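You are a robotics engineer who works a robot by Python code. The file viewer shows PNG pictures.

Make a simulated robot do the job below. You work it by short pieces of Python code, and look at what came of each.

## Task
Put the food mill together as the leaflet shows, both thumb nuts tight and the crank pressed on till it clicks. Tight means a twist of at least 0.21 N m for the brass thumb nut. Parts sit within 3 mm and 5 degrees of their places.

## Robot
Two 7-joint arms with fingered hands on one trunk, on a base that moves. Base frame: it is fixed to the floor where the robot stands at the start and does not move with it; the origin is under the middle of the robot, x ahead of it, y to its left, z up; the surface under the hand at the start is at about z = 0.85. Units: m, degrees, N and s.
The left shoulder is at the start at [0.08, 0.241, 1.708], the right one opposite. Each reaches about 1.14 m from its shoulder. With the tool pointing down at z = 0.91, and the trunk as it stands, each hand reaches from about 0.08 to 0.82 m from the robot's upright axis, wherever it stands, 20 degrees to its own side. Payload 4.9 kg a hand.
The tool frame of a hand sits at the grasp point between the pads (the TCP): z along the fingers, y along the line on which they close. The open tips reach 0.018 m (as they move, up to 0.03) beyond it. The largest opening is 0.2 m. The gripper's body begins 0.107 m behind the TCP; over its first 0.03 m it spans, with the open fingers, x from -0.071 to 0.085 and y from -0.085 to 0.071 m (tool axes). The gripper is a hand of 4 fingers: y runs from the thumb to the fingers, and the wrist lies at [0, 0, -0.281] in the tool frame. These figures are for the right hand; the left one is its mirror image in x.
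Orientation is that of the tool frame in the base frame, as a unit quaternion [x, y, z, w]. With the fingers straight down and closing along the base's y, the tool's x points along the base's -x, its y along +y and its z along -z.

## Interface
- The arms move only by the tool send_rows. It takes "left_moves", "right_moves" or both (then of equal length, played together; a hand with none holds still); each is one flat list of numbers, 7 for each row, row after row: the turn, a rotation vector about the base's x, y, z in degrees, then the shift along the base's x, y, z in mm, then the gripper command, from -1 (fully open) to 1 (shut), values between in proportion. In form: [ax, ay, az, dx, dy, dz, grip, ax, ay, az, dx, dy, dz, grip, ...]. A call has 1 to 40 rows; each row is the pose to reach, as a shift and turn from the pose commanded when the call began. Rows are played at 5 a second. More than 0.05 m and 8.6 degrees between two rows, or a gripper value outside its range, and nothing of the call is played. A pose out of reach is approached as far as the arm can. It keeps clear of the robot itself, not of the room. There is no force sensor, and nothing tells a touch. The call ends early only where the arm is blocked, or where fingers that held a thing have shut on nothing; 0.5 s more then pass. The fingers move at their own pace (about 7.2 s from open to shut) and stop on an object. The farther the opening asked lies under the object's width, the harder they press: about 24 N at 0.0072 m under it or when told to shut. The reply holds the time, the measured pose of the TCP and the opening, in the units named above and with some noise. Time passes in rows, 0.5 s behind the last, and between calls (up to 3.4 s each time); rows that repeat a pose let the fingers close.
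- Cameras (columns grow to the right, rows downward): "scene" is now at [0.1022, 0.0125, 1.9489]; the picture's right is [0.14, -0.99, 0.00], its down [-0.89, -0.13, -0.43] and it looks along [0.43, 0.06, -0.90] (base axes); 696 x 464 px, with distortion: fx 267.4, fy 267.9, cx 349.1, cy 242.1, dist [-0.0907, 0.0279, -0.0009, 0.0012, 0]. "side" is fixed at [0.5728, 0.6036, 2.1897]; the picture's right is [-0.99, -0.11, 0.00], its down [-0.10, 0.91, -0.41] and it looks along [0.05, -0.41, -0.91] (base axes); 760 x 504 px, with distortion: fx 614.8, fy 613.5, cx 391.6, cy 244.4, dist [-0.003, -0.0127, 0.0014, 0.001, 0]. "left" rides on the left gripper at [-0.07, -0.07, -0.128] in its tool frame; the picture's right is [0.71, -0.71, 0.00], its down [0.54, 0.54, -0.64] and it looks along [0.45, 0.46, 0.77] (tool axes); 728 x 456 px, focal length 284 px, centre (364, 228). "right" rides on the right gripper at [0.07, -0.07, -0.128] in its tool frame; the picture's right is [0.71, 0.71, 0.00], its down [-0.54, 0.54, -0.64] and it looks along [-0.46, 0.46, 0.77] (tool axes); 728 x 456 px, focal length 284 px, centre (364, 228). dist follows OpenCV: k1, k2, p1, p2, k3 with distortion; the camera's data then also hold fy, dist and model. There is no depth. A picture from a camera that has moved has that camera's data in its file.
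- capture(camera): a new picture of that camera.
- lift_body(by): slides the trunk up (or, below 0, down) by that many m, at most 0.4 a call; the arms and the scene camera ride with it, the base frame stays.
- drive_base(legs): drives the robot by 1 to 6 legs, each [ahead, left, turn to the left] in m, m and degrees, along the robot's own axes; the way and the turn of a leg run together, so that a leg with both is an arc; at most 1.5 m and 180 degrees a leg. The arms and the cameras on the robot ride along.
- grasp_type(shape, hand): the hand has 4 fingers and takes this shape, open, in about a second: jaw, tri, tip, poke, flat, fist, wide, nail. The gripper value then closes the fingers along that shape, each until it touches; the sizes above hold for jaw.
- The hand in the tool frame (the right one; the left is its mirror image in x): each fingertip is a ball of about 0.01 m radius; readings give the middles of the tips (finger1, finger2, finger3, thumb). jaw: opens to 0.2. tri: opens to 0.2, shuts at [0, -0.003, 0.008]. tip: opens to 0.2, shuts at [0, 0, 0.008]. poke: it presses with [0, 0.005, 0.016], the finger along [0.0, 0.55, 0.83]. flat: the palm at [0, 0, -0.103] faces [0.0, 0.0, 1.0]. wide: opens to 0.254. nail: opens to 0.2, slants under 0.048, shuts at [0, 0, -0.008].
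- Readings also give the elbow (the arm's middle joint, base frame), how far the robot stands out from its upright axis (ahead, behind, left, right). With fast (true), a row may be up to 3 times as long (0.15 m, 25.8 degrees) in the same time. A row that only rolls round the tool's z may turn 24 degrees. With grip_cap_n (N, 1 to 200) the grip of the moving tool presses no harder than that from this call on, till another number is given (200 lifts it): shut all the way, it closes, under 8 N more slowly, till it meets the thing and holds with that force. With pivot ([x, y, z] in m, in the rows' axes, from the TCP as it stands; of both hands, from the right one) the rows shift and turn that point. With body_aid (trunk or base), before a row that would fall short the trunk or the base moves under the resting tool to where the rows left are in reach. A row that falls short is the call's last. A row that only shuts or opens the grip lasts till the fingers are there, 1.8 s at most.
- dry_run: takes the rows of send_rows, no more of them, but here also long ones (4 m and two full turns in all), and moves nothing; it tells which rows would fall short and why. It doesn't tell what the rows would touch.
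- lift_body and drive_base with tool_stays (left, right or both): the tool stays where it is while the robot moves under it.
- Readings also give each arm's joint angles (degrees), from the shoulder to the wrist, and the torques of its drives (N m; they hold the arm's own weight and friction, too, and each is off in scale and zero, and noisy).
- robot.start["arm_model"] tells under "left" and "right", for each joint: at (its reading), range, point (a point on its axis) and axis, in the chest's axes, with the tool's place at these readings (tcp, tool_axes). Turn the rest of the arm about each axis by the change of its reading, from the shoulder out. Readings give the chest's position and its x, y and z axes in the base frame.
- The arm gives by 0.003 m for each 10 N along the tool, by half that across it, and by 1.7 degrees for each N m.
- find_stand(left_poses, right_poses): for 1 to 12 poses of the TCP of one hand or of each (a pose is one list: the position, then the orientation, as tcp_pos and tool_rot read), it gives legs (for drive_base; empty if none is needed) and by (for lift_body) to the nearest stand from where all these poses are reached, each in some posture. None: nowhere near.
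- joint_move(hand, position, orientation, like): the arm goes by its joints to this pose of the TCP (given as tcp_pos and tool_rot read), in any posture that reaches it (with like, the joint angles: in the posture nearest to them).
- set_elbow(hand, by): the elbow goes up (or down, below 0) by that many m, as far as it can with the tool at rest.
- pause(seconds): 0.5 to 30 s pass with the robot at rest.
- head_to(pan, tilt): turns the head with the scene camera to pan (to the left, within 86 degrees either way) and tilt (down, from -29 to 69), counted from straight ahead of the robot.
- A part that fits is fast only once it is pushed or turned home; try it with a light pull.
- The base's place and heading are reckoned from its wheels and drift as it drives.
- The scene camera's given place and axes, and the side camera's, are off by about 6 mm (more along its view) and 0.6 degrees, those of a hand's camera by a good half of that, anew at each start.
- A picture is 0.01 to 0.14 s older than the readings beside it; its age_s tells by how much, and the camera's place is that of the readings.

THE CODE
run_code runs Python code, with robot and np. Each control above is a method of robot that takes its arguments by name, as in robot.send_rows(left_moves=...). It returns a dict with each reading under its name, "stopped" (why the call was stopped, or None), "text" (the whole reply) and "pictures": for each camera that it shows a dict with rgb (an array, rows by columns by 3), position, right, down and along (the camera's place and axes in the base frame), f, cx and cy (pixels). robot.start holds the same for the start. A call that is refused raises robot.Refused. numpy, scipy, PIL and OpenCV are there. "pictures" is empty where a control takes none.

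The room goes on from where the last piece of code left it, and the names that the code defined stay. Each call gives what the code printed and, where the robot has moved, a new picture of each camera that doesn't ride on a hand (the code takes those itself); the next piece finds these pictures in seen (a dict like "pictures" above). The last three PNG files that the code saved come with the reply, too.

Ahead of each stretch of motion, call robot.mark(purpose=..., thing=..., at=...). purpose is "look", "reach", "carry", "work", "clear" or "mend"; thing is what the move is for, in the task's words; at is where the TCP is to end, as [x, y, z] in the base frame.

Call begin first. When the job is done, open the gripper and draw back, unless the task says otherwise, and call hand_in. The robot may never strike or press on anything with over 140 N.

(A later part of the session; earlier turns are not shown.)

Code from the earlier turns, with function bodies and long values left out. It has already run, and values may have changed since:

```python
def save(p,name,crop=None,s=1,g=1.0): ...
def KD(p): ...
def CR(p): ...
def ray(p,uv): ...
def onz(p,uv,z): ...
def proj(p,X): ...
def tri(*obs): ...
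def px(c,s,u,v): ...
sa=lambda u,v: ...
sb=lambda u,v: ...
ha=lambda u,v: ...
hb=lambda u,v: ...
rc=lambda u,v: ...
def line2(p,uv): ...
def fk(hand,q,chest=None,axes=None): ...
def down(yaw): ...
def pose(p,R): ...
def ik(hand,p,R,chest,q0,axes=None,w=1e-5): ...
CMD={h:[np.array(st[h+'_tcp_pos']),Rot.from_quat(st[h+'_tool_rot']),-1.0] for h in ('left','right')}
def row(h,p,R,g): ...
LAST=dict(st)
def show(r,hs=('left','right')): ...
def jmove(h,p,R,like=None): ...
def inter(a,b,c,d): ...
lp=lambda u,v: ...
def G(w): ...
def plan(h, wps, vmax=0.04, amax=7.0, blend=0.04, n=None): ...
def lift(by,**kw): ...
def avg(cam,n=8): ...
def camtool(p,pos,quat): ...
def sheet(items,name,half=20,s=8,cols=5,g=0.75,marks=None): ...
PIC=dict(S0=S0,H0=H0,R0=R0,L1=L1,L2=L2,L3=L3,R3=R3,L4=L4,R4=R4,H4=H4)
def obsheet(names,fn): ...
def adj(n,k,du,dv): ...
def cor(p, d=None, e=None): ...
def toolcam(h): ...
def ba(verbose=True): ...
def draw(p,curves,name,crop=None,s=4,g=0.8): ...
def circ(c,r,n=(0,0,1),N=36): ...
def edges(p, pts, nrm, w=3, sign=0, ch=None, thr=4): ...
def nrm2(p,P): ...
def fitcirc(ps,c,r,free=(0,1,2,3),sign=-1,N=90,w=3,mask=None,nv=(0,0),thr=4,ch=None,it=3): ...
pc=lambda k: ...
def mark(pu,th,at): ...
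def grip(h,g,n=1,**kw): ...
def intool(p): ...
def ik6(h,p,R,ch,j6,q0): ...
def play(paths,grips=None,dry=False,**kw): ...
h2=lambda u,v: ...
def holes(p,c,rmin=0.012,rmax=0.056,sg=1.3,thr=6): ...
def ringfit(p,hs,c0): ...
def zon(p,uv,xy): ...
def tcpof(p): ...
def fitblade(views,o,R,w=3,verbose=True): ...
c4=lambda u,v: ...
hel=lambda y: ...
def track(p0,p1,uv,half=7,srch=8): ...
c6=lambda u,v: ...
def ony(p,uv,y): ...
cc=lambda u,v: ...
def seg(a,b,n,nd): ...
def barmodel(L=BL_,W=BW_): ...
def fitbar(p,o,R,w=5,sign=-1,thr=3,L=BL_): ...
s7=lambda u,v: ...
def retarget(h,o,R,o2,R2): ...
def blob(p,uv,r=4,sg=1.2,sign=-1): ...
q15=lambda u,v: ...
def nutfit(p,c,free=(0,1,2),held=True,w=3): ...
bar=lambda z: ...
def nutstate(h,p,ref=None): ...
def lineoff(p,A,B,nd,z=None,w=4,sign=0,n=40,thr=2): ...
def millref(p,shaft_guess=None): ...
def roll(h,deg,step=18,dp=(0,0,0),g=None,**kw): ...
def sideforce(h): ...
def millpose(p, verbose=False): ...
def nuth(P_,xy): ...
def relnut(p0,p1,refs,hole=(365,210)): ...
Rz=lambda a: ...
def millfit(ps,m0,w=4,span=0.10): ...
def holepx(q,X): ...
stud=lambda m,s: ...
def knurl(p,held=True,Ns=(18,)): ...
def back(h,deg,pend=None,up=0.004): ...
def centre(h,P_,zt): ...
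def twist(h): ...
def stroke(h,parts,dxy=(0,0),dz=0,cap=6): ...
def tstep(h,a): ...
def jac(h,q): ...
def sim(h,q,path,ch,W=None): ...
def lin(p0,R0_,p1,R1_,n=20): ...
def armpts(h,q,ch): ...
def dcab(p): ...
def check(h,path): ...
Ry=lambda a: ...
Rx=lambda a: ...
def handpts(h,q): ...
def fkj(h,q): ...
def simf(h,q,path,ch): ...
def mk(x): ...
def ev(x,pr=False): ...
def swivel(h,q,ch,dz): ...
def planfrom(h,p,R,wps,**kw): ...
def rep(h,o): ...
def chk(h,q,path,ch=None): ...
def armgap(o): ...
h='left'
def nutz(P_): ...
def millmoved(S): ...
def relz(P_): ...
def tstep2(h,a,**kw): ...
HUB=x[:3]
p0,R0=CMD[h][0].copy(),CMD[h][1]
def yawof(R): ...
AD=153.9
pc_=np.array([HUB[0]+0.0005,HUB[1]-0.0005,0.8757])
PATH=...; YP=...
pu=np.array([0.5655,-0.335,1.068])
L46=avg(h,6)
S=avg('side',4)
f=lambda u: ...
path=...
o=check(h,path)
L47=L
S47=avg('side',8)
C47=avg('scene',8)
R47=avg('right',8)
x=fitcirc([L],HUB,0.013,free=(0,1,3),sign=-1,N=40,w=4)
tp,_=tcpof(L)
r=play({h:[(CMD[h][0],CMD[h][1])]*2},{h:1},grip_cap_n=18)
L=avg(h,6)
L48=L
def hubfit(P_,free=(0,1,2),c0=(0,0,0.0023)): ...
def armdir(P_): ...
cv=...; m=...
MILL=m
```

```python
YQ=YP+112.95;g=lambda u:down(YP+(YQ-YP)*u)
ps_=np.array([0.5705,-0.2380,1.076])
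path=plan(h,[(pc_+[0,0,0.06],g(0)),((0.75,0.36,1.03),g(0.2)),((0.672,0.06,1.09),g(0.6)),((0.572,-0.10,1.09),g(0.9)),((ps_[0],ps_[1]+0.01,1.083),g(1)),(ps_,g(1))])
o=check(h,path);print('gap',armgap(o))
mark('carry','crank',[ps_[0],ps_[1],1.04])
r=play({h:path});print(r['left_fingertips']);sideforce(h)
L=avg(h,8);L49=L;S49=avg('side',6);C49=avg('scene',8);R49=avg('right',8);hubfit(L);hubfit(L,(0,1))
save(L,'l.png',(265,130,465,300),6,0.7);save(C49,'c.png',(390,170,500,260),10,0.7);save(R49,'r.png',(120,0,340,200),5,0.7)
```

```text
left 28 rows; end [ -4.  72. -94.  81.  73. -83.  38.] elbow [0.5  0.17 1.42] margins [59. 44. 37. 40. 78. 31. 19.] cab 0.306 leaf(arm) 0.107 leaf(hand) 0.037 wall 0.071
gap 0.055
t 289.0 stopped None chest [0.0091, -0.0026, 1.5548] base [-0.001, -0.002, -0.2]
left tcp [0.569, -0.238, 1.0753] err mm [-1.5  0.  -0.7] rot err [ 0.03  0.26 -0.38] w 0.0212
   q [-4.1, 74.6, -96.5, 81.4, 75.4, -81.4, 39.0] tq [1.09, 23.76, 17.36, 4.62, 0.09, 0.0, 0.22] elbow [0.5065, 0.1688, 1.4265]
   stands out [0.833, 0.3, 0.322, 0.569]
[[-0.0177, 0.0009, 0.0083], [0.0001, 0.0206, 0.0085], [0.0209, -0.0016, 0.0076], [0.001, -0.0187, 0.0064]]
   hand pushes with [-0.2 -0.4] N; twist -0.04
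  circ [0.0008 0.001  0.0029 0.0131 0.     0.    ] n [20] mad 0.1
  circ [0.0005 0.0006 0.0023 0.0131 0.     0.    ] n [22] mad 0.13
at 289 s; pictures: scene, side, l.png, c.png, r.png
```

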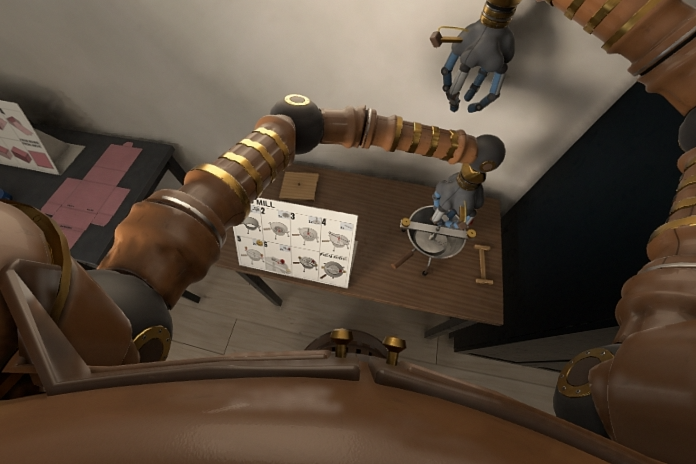

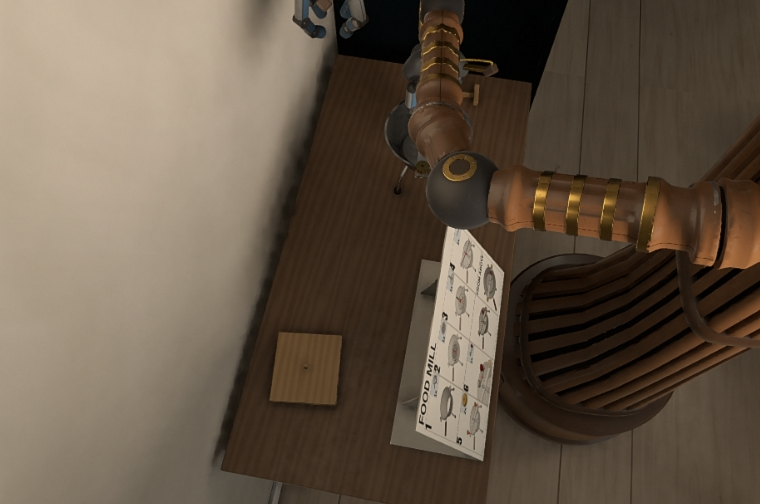

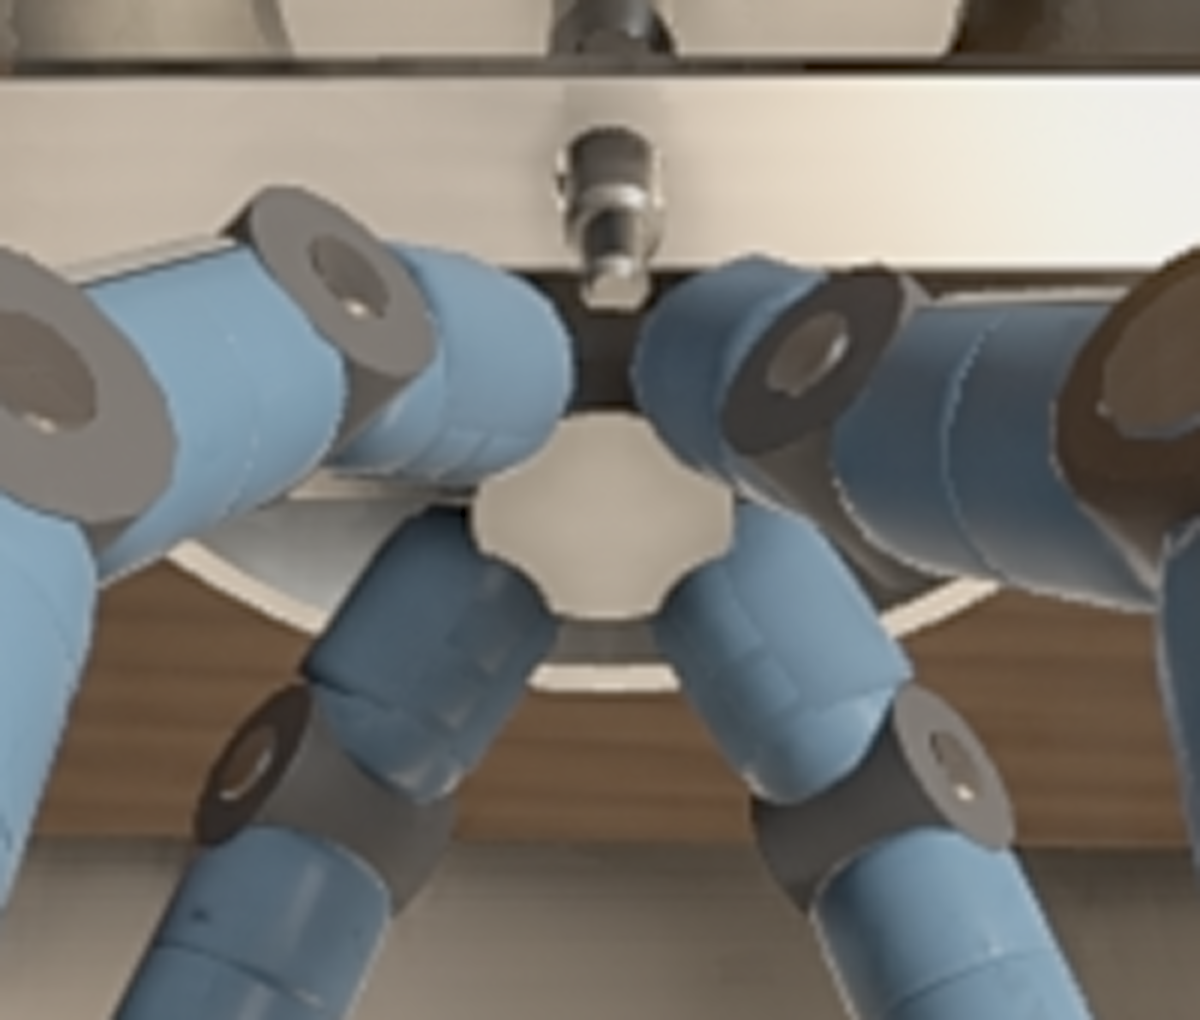

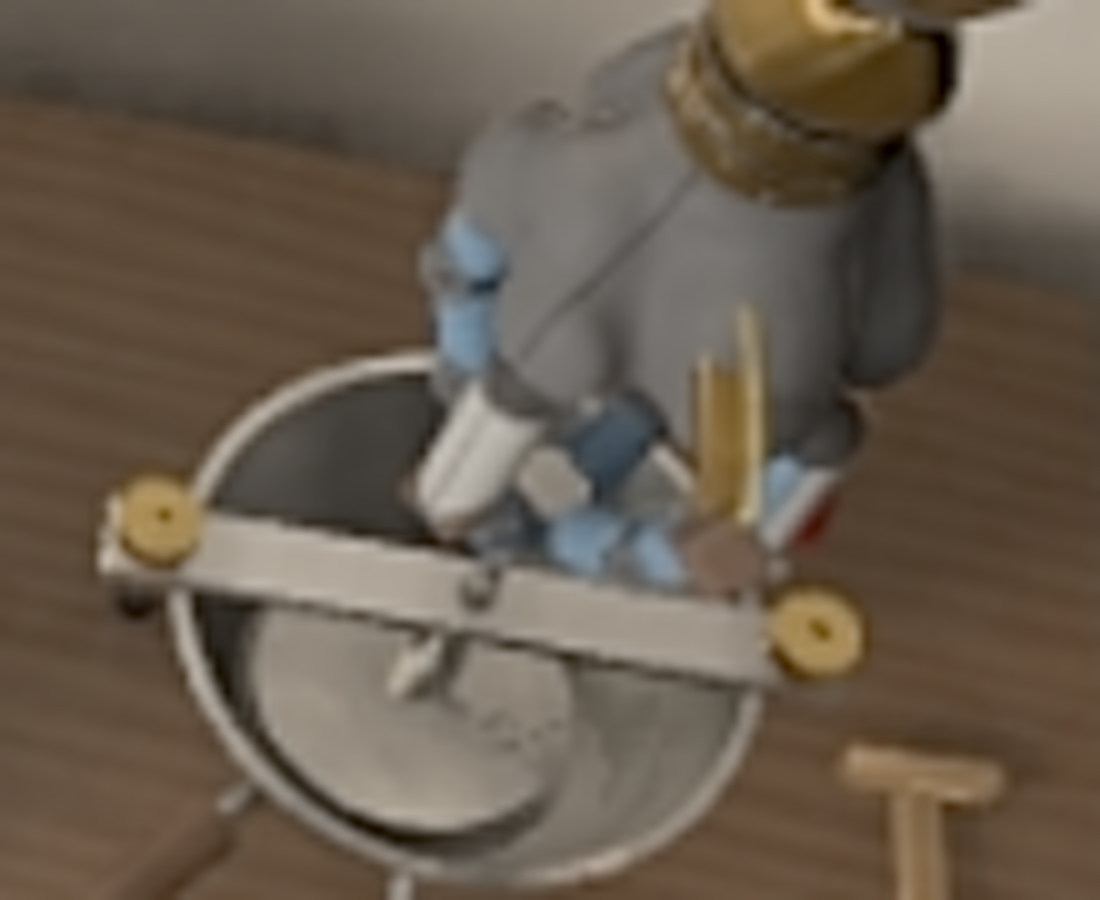

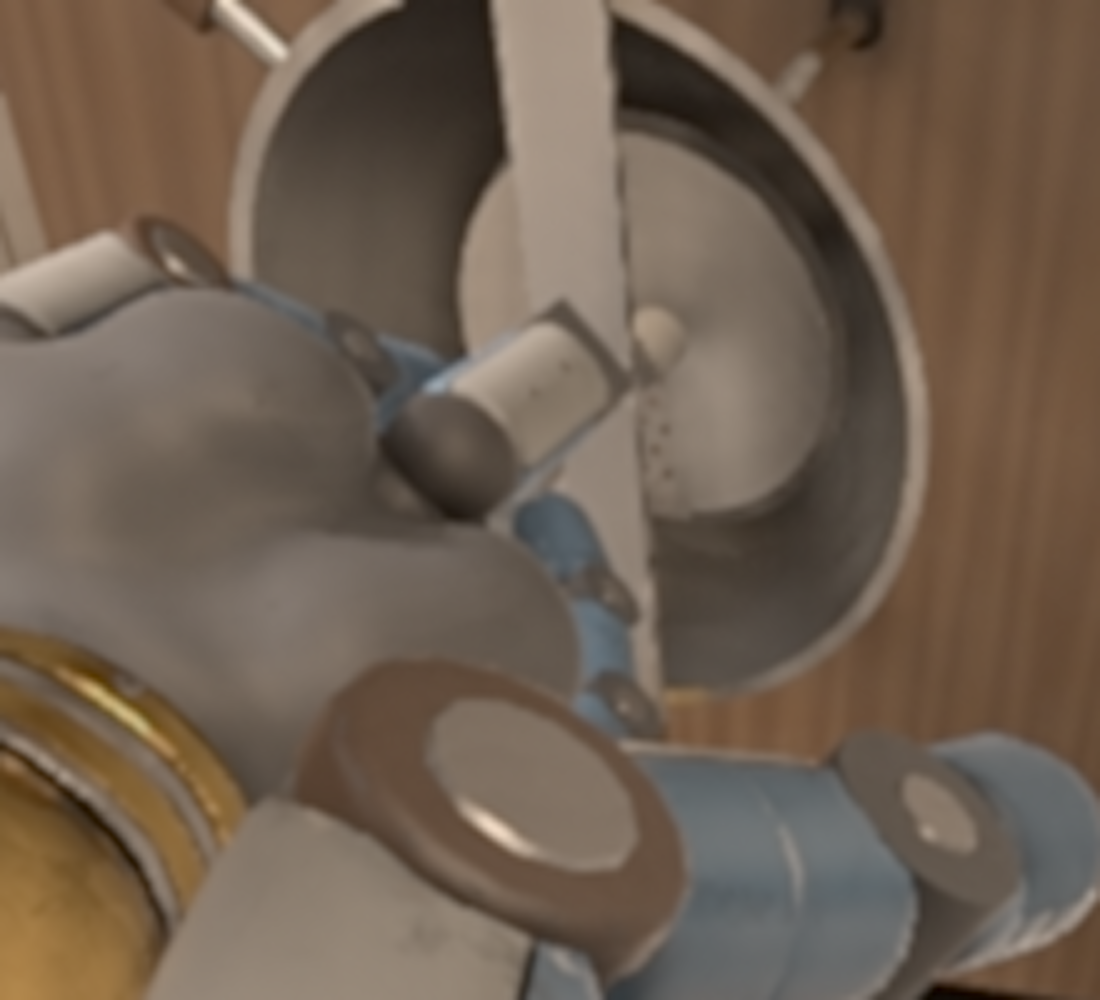

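```python
q=cor(L);tp,tR=tcpof(L);print('tcp',tp,'tilt',np.degrees(tR.apply([0,0,1])[:2]).round(2))
cr=(265,130,465,300)
m,cv=millfit([L],MILL)
st=onz(q,px(cr,6,615,284),1.025);sh=onz(q,px(cr,6,612,226),1.0085);ba_=onz(q,px(cr,6,610,127),0.9937)
print('stub top',st,'shoulder',sh,'near edge of shaft at bar',ba_)
hb=tp+tR.apply([0.0007,0.0008,0.0026]);hb2=tp+tR.apply([0.0007,0.0008,0.0246]);print('hub top',hb,'bottom',hb2)
ax=np.array([m[0],st[1]])
draw(L,[circ([*st[:2],1.025],0.004,N=16),(circ([*st[:2],1.0085],0.007,N=20),(255,0,0)),(circ([*st[:2],0.9937],0.007,N=20),(0,255,255)),circ(hb,0.0131,N=30),(circ(hb2,0.0131,N=30),(255,255,0))]+cv,'l.png',(335,130,400,240),9,0.7)
save(L,'l1.png',(347,140,387,195),18,0.7)
```

```text
tcp [ 0.5704 -0.2374  1.0744] tilt [-0.16  0.11]
mill [ 0.5725 -0.2366 -3.148 ] studs [[0.5786, -0.1244], [0.5663, -0.3487]] mad 0.39 220
stub top [ 0.5711 -0.2361  1.025 ] shoulder [ 0.572  -0.2364  1.0085] near edge of shaft at bar [ 0.5652 -0.2363  0.9937]
hub top [ 0.5714 -0.2375  1.0718] bottom [ 0.5713 -0.2375  1.0498]
at 289 s; pictures: l.png, l1.png
```

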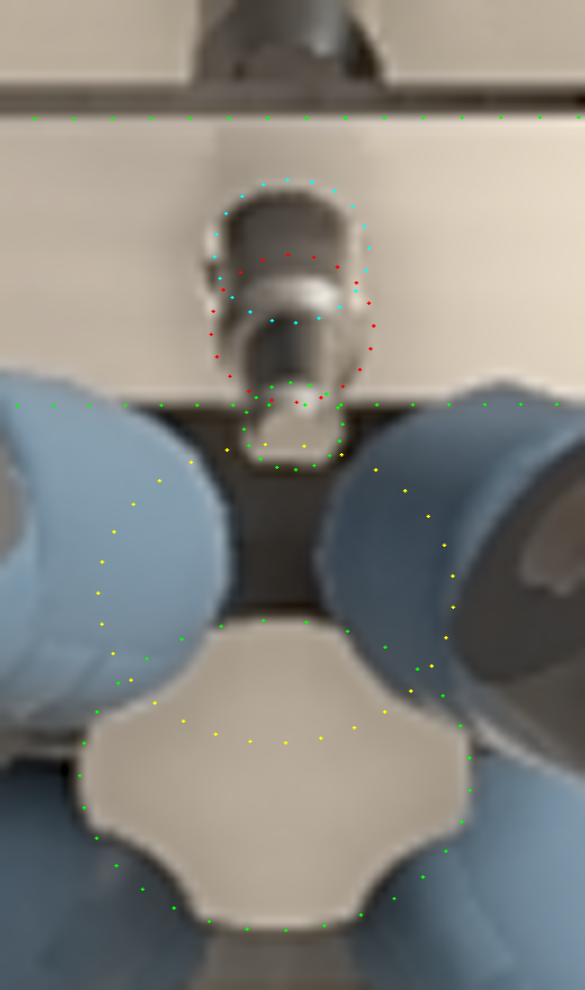

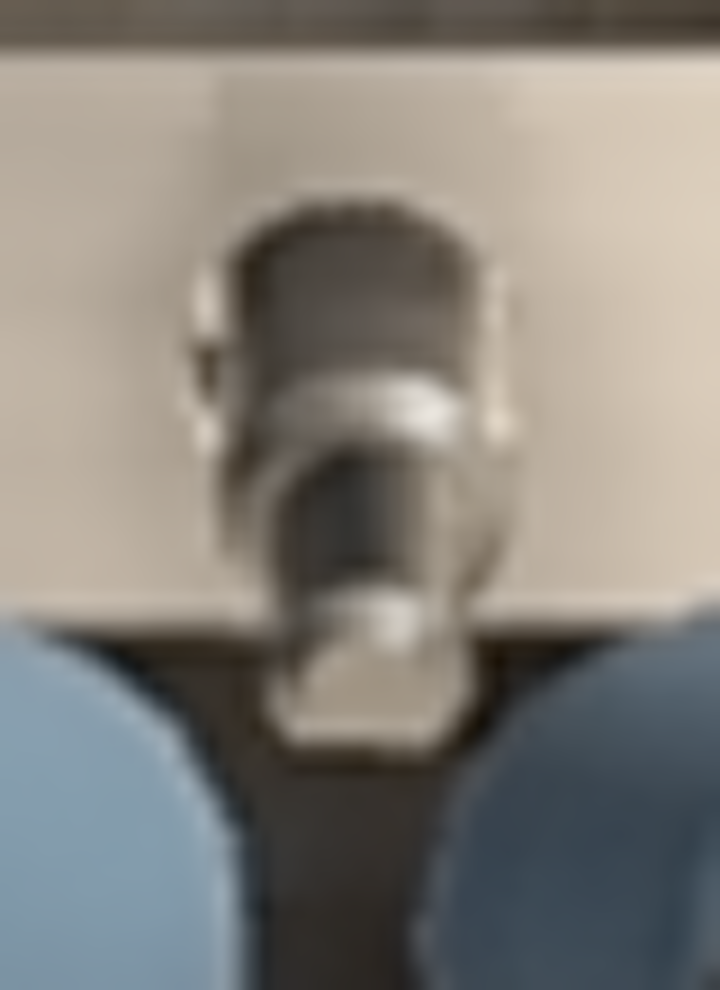

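```python
Rl=CMD[h][1];pa=CMD[h][0]+[0.0004,0.0011,0]
def state(tag=''):
    P_=avg(h,6);tp,tR=tcpof(P_);x=hubfit(P_,(0,1,2));t=intool(P_);u=proj(t,x[:3])[0];zt=zon(t,u,np.array([0.0007,0.0008]))[2]
    q=cor(P_);Ls=cv[1];a=proj(q,Ls);sel=(np.abs(a[:,0]-366)<110)&(np.abs(a[:,0]-366)>12);uv,ok=edges(q,Ls[sel],np.tile([0,1.],(sel.sum(),1)),3,1)
    print(tag,'cmd z',CMD[h][0][2].round(4),'tcp',tp,'hub px',u.round(1),'hub top in tool',zt.round(4),'hub top z',(tp[2]-zt).round(4),'bar edge dv',np.median((uv-a[sel])[ok,1]).round(2) if ok.any() else None);sideforce(h);print('   ',LAST['left_fingertips']);return P_
state('hover')
path=[(np.r_[pa[:2],z],Rl) for z in (1.071,1.064,1.058,1.054,1.051,1.048,1.045,1.042,1.040)]
r=play({h:path});L=state();L50=L
save(L,'l.png',(265,130,465,300),6,0.7)
```

```text
circ [0.0008 0.001  0.003  0.0131 0.     0.    ] n [20] mad 0.1
hover cmd z 1.076 tcp [ 0.5704 -0.2374  1.0744] hub px [365.  216.4] hub top in tool 0.0027 hub top z 1.0717 bar edge dv -0.2
   hand pushes with [-0.2 -0.4] N; twist -0.04
    [[-0.0177, 0.0009, 0.0083], [0.0001, 0.0206, 0.0085], [0.0209, -0.0016, 0.0076], [0.001, -0.0187, 0.0064]]
t 291.3 stopped None chest [0.009, -0.0027, 1.5547] base [-0.001, -0.002, -0.2]
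left tcp [0.5715, -0.2368, 1.0397] err mm [ 0.6  0.1 -0.3] rot err [-0.08  0.21 -0.38] w 0.0211
   q [-4.5, 71.9, -97.5, 79.1, 73.3, -79.5, 37.8] tq [1.73, 24.1, 17.16, 5.05, 0.04, -0.34, 0.44] elbow [0.4986, 0.1713, 1.4102]
   stands out [0.833, 0.3, 0.322, 0.569]
  circ [0.0009 0.001  0.0031 0.0131 0.     0.    ] n [20] mad 0.1
 cmd z 1.04 tcp [ 0.5705 -0.2374  1.0389] hub px [365.2 216.4] hub top in tool 0.0027 hub top z 1.0362 bar edge dv -0.9
   hand pushes with [-0.1  0.8] N; twist 0.18
    [[-0.0177, 0.0009, 0.0083], [0.0001, 0.0206, 0.0085], [0.0209, -0.0016, 0.0076], [0.001, -0.0187, 0.0064]]
at 291 s; pictures: scene, side, l.png
```

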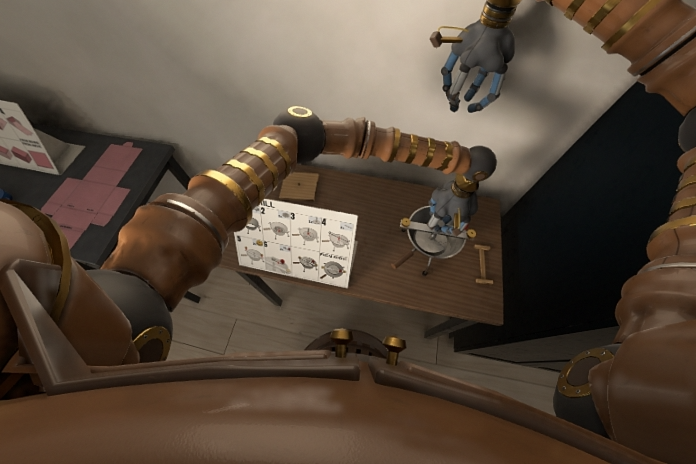

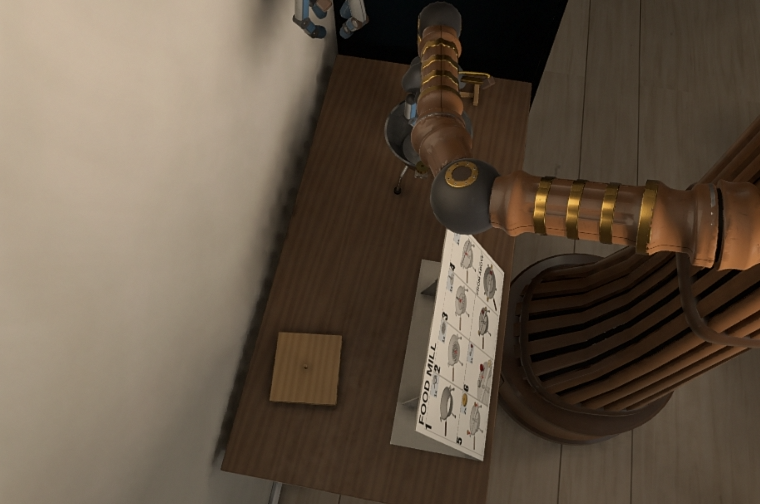

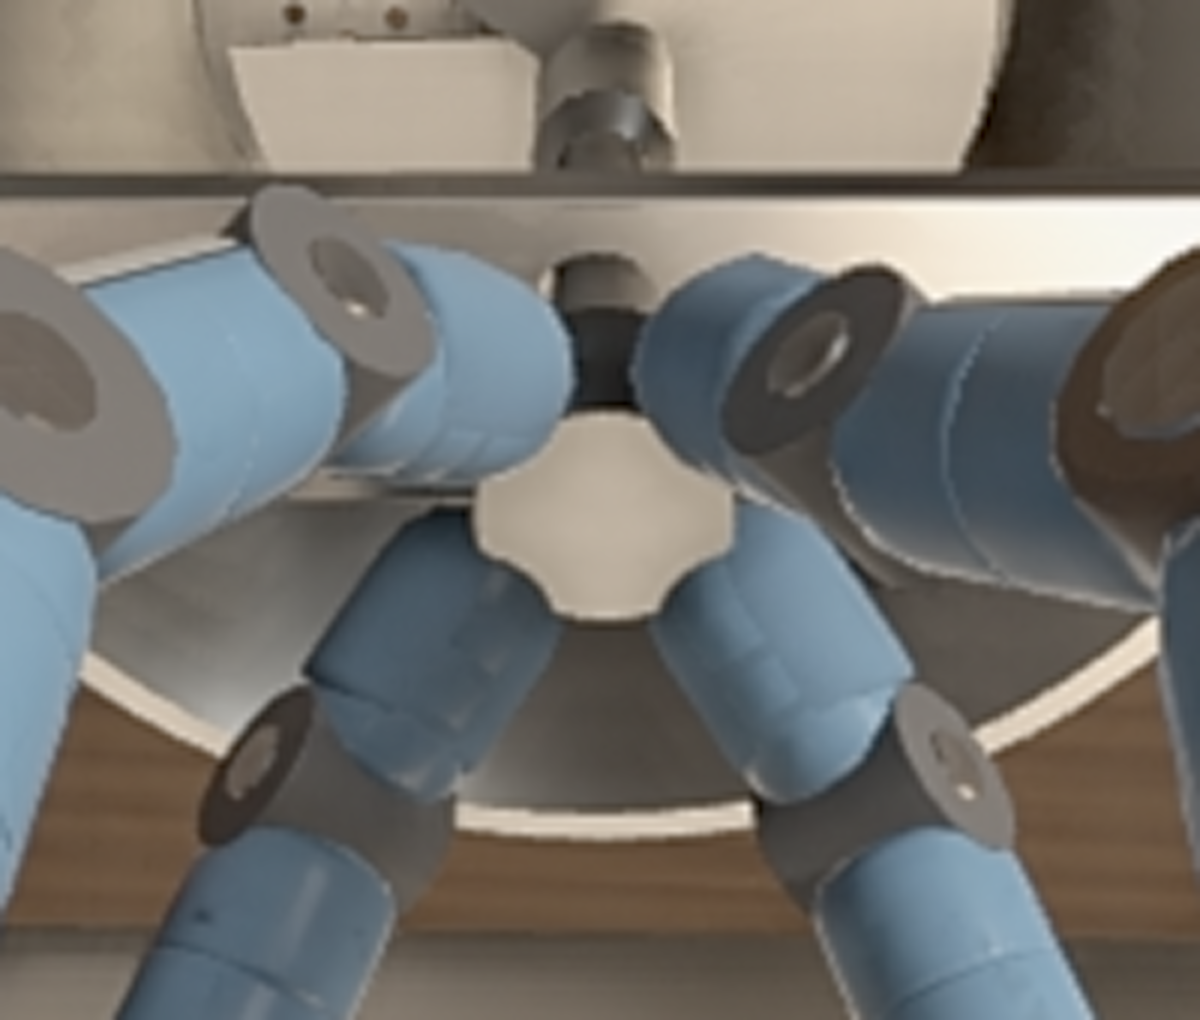

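```python
def vforce():
    q=np.array(LAST['left_joint angles']);J=fkj(h,q)[3][:3]*180/np.pi;t=np.array(LAST['left_joint torques'])-TQB;w=1/np.array([1.2,1.2,1.2,1.0,0.1,0.1,10])
    F=np.linalg.lstsq(J.T*w[:,None],t*w,rcond=None)[0];print('    force by torques',F.round(1));return F
TQB=np.array([1.4,24.0,16.9,5.0,0.04,-0.12,0.26])
def zmove(z,step=0.002,**kw):
    z0=CMD[h][0][2];n=max(1,int(np.ceil(abs(z-z0)/step-1e-6)));r=play({h:[(np.r_[CMD[h][0][:2],zz],CMD[h][1]) for zz in np.linspace(z0,z,n+1)[1:]]},**kw);P_=state();vforce();return P_
mark('work','crank',[pa[0],pa[1],1.033])
L51=zmove(1.030,grip_cap_n=24)
save(np.concatenate([p['rgb'][140:250,325:405] for p in (L50,L51)],1),'l.png',None,8,0.7)
```

```text
t 292.8 stopped None chest [0.0072, -0.0032, 1.5538] base [-0.001, -0.002, -0.2]
left tcp [0.5712, -0.2367, 1.0342] err mm [0.3 0.2 4.2] rot err [-0.21 -0.08 -0.38] w 0.0218
   q [-4.7, 72.0, -98.2, 78.6, 73.4, -78.6, 37.7] tq [0.83, 19.71, 12.39, 2.16, -0.04, -0.29, 0.18] elbow [0.4987, 0.1659, 1.4115]
   stands out [0.832, 0.3, 0.323, 0.568]
  circ [0.0007 0.001  0.0019 0.0131 0.     0.    ] n [22] mad 0.1
 cmd z 1.03 tcp [ 0.5702 -0.2368  1.0358] hub px [364.9 217.5] hub top in tool 0.0017 hub top z 1.0342 bar edge dv -0.1
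   hand pushes with [0.2 0.6] N; twist -0.08
    [[-0.0177, -0.0005, 0.0066], [0.0002, 0.0195, 0.007], [0.02, -0.0009, 0.0073], [-0.0004, -0.0178, 0.0074]]
    force by torques [ 0.4  0.6 -9.8]
at 293 s; pictures: scene, side, l.png
```

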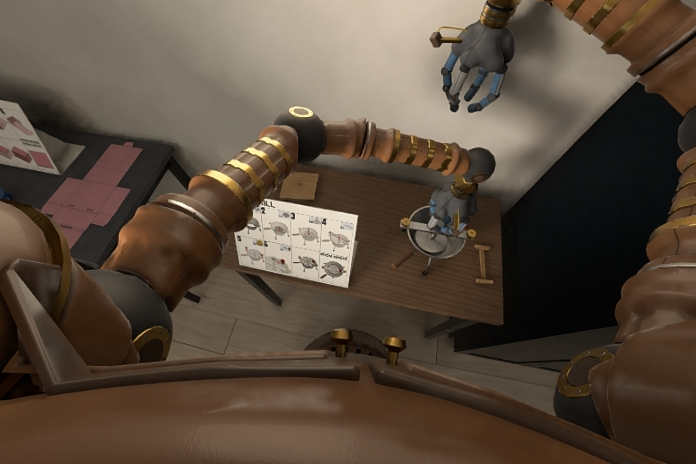

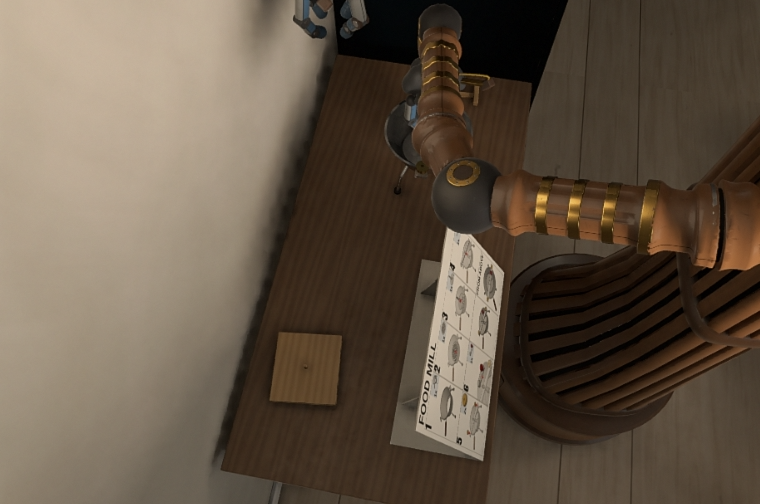

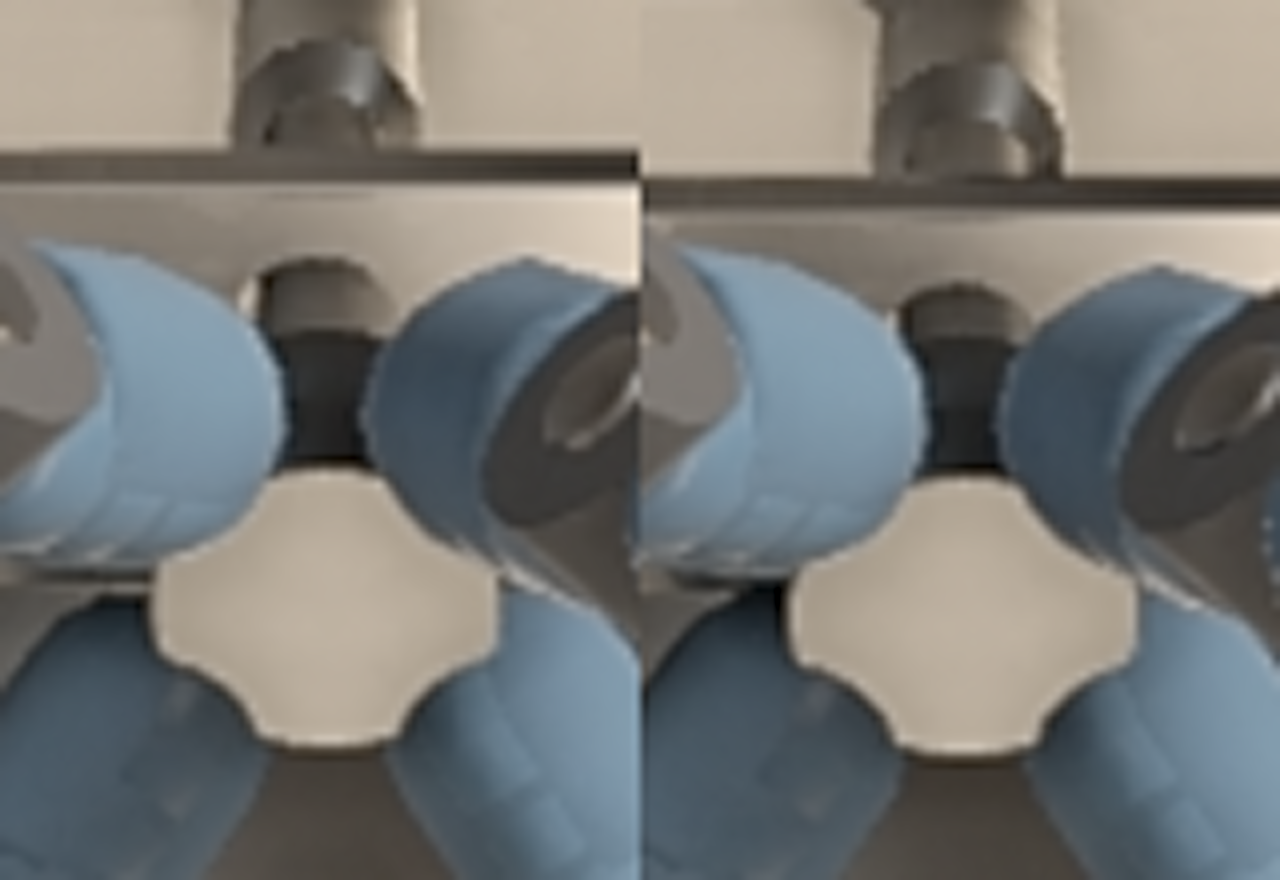

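```python
def gap(P_):
    im=P_['rgb'].mean(2)
    def edge(cols,v0,v1,sg):
        pr=im[v0:v1,cols].mean(1);d=sg*np.diff(pr);i=int(np.argmax(d[1:-1]))+1;return v0+i+0.5+0.5*(d[i-1]-d[i+1])/(d[i-1]-2*d[i]+d[i+1])
    a=edge(slice(380,400),150,176,1);b=edge(slice(363,368),190,215,1);c=edge(slice(363,368),225,250,-1)
    t=intool(P_);Xb=zon(t,(366,a),np.array([-1,-1])/2**.5*0.0141+[0.0007,0.0008]);Xh=zon(t,(365,b),np.array([-1,-1])/2**.5*0.0131+[0.0007,0.0008])
    print('   bar edge v %.2f hub near %.2f far %.2f  -> hub top over bar %.2f mm'%(a,b,c,1000*(Xb[2]-Xh[2])))
gap(L50);gap(L51)
L52=zmove(1.024);gap(L52)
save(np.concatenate([p['rgb'][140:250,325:405] for p in (L51,L52)],1),'l.png',None,8,0.7)
```

```text
bar edge v 162.58 hub near 198.33 far 232.64  -> hub top over bar 42.03 mm
   bar edge v 166.15 hub near 199.33 far 233.67  -> hub top over bar 37.92 mm
t 293.6 stopped None chest [0.0063, -0.0015, 1.5528] base [-0.001, -0.002, -0.2]
left tcp [0.5701, -0.238, 1.0339] err mm [-0.8 -1.1  9.9] rot err [-0.36 -0.02 -0.38] w 0.022
   q [-4.7, 71.8, -98.0, 78.3, 73.4, -78.4, 37.5] tq [1.88, 15.44, 6.73, 0.35, -0.43, 0.02, 0.28] elbow [0.4964, 0.1651, 1.4108]
   stands out [0.832, 0.3, 0.323, 0.568]
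  circ [0.001  0.0011 0.0018 0.0131 0.     0.    ] n [21] mad 0.09
 cmd z 1.024 tcp [ 0.5697 -0.2361  1.035 ] hub px [365.1 217.9] hub top in tool 0.0013 hub top z 1.0338 bar edge dv -1.65
   hand pushes with [ 1.7 -0.4] N; twist 0.02
    [[-0.0177, -0.0005, 0.0066], [0.0002, 0.0195, 0.007], [0.02, -0.001, 0.0065], [-0.0004, -0.0178, 0.0074]]
    force by torques [  2.   -0.4 -21.6]
   bar edge v 165.64 hub near 199.97 far 234.08  -> hub top over bar 39.28 mm
at 294 s; pictures: scene, side, l.png
```

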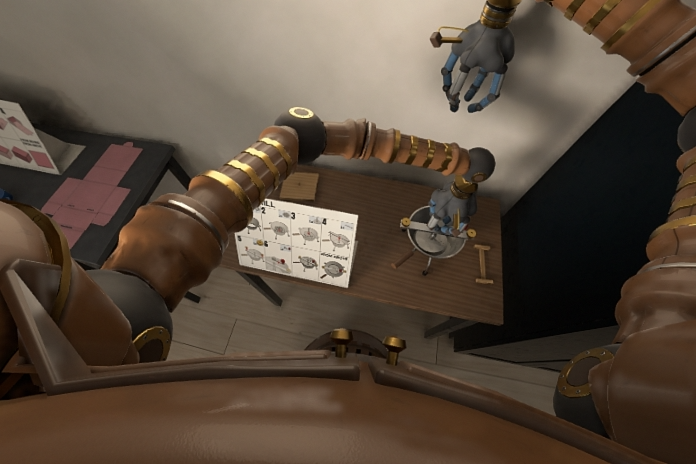

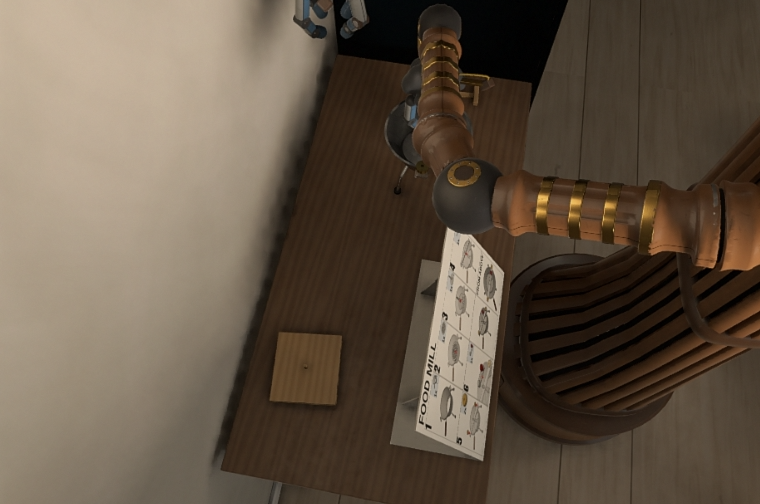

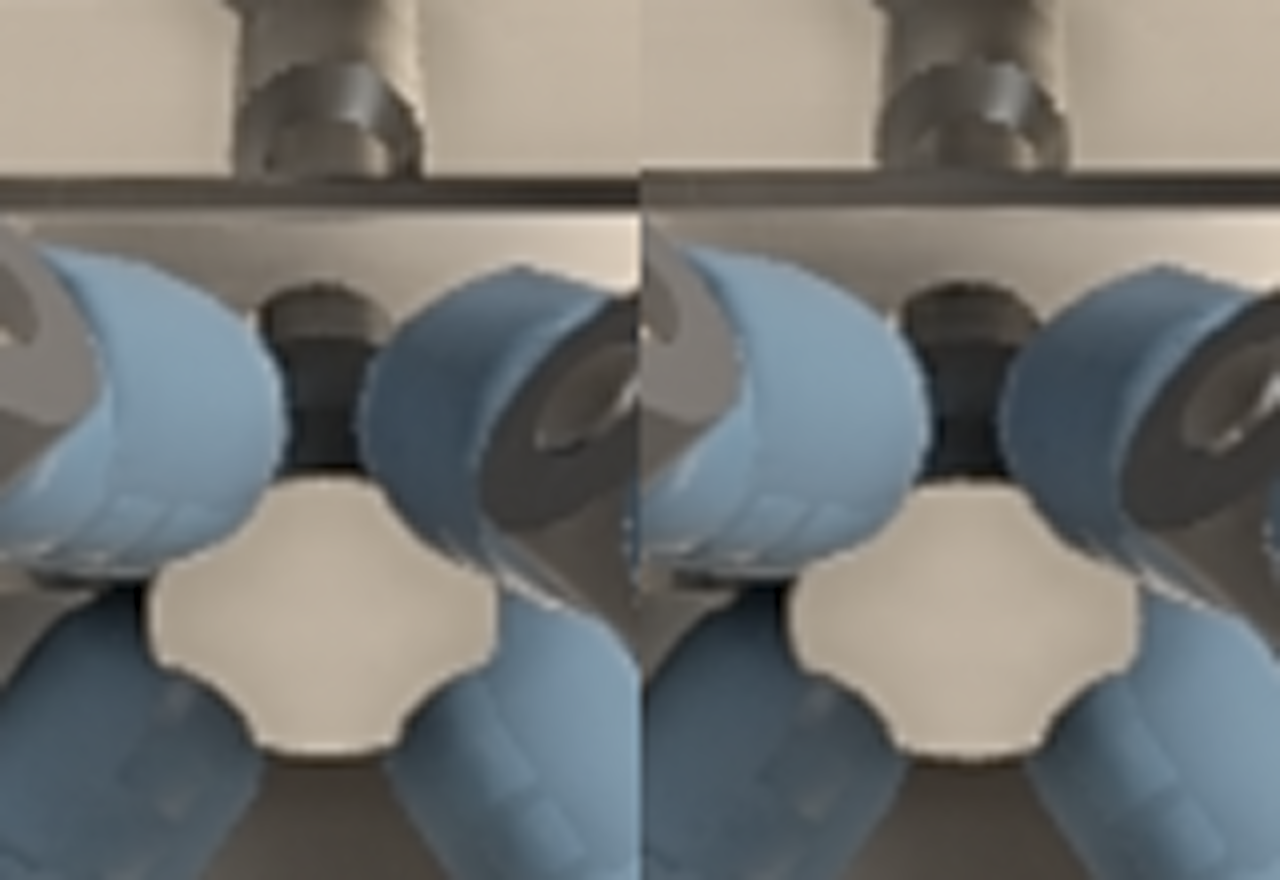

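```python
q=cor(L49);axy=np.array([0.5722,-0.2363]);dc=np.array(q['position'][:2])-axy;dc/=np.linalg.norm(dc)
print(np.round(L49['rgb'][138:200,365:369].mean((1,2)),0).tolist())
for nm,v,rr in (('bar edge',142.2,0.0141),('shaft at bar',150.9,0.007),('chamfer low',160.5,0.007),('stub base',164.3,0.004),('stub chamfer low',172.3,0.004),('stub top near',175.5,0.003)):
    print(nm,zon(q,(366.5,v),axy+dc*rr)[2].round(4))
for P_ in (L50,L51,L52):
    q=cor(P_);print(np.round(P_['rgb'][160:204,364:367].mean((1,2)),0).astype(int).tolist())
C=avg('scene',8);save(C,'c.png',(390,170,500,260),10,0.7)
```

```text
[47.0, 53.0, 54.0, 48.0, 66.0, 144.0, 142.0, 136.0, 134.0, 132.0, 130.0, 132.0, 133.0, 65.0, 37.0, 41.0, 43.0, 45.0, 50.0, 56.0, 56.0, 55.0, 74.0, 117.0, 116.0, 98.0, 63.0, 32.0, 31.0, 33.0, 34.0, 34.0, 32.0, 31.0, 63.0, 121.0, 116.0, 116.0, 120.0, 118.0, 117.0, 120.0, 127.0, 54.0, 19.0, 24.0, 25.0, 25.0, 25.0, 24.0, 23.0, 21.0, 19.0, 19.0, 18.0, 18.0, 18.0, 18.0, 17.0, 11.0, 46.0, 125.0]
bar edge 0.9936
shaft at bar 0.9939
chamfer low 1.0107
stub base 1.011
stub chamfer low 1.0234
stub top near 1.0262
[53, 49, 59, 113, 103, 118, 116, 113, 111, 109, 110, 110, 53, 31, 38, 42, 46, 49, 52, 52, 56, 24, 19, 21, 22, 22, 22, 22, 20, 19, 18, 17, 16, 16, 16, 16, 15, 8, 55, 143, 142, 138, 139, 139]
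[51, 46, 36, 41, 39, 42, 78, 90, 111, 108, 104, 102, 100, 98, 99, 55, 28, 32, 36, 37, 40, 40, 21, 20, 21, 22, 23, 22, 22, 21, 19, 15, 15, 15, 15, 15, 15, 15, 8, 53, 139, 139, 136, 137]
[37, 43, 46, 45, 42, 50, 101, 109, 108, 105, 103, 99, 97, 95, 96, 42, 17, 23, 25, 24, 27, 29, 24, 19, 19, 20, 20, 21, 22, 21, 19, 17, 14, 13, 13, 13, 14, 15, 11, 26, 90, 145, 141, 138]
at 294 s; pictures: c.png
```

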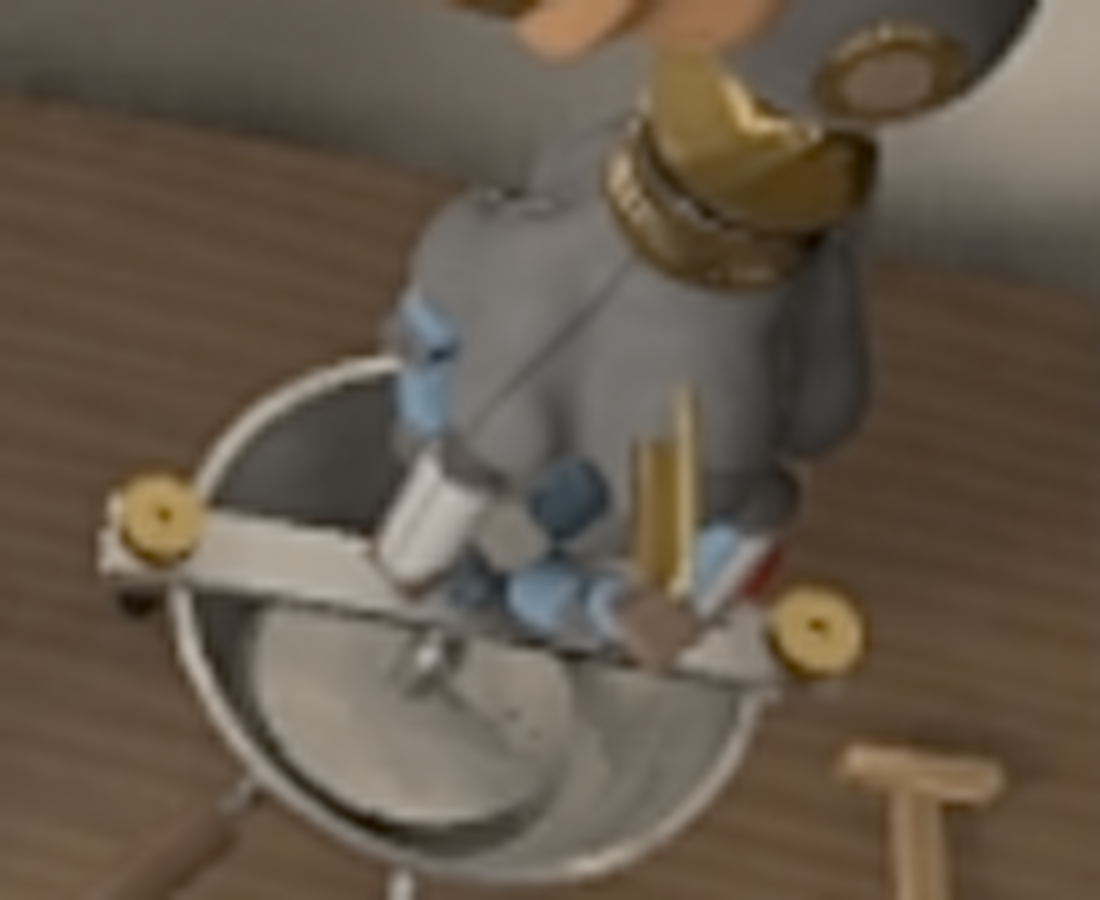

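```python
def zz(P_,v,rr,off=(0.0007,0.0008)): return zon(intool(P_),(365,v),np.array([-1,-1])/2**.5*rr+off)[2]*1000
for nm,P_,vb,vs,vh,vt in (('L50',L50,162.5,171.9,180.6,198.3),('L51',L51,166.0,175.0,181.6,199.3),('L52',L52,165.6,174.9,182.0,199.9)):
    b=zz(P_,vb,0.0141);s=zz(P_,vs,0.007);hb_=zz(P_,vh,0.013);ht=zz(P_,vt,0.013)
    print(nm,'bar',round(b,1),round(s,1),'hub bottom over bar',round((b+s)/2-hb_,1),'hub top over bar',round((b+s)/2-ht,1),'hub h',round(hb_-ht,1))
print([k for k in PIC]);import glob;print(glob.glob('*.png'))
```

```text
L50 bar 44.9 44.7 hub bottom over bar 22.1 hub top over bar 41.9 hub h 19.8
L51 bar 39.8 40.3 hub bottom over bar 18.6 hub top over bar 38.2 hub h 19.6
L52 bar 40.4 40.4 hub bottom over bar 19.5 hub top over bar 39.1 hub h 19.7
['S0', 'H0', 'R0', 'L1', 'L2', 'L3', 'R3', 'L4', 'R4', 'H4', 'S1', 'R8', 'R9', 'R11', 'R5', 'H8', 'L15', 'R15', 'R14', 'L16', 'L19', 'R13', 'S14', 'L22', 'L23', 'R23', 'S23', 'R24', 'R27', 'R32', 'L32', 'L24', 'R31', 'R35', 'S35', 'R30']
['l1.png', 'r.png', 'l2.png', 'a.png', 'c.png', 's.png', 'l0.png', 'l.png', 'b.png']
at 294 s; pictures: none, as the robot has not moved
```

```python
CMD[h][0]=CMD[h][0].copy()
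L53=zmove(1.017);gap(L53)
print(np.round(L53['rgb'][160:204,364:367].mean((1,2)),0).astype(int).tolist())
save(np.concatenate([p['rgb'][140:250,325:405] for p in (L52,L53)],1),'l.png',None,8,0.7)
```

```text
t 294.7 stopped None chest [0.0036, -0.0011, 1.5556] base [-0.001, -0.002, -0.2]
left tcp [0.5715, -0.2385, 1.0323] err mm [ 0.6 -1.6 15.3] rot err [-0.47 -0.06 -0.27] w 0.0225
   q [-4.8, 71.6, -97.9, 78.0, 73.1, -78.3, 37.4] tq [2.24, 10.59, -0.89, -3.23, -0.68, -0.17, 0.19] elbow [0.495, 0.1661, 1.4081]
   stands out [0.831, 0.3, 0.324, 0.566]
  circ [0.0011 0.0012 0.0012 0.0131 0.     0.    ] n [21] mad 0.11
 cmd z 1.017 tcp [ 0.5711 -0.2373  1.033 ] hub px [365.1 218.7] hub top in tool 0.0004 hub top z 1.0326 bar edge dv -0.4
   hand pushes with [2.6 0.4] N; twist -0.07
    [[-0.0177, -0.0005, 0.0066], [0.0002, 0.0195, 0.007], [0.02, -0.001, 0.0065], [-0.0004, -0.0178, 0.0074]]
    force by torques [  3.2   0.2 -35.3]
   bar edge v 166.40 hub near 200.62 far 234.78  -> hub top over bar 38.87 mm
[49, 49, 46, 46, 45, 42, 54, 104, 108, 104, 101, 99, 95, 93, 94, 79, 33, 26, 32, 34, 34, 38, 38, 25, 23, 24, 24, 25, 24, 24, 23, 21, 16, 15, 16, 17, 17, 18, 18, 13, 39, 111, 148, 145]
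at 295 s; pictures: scene, side, l.png
```

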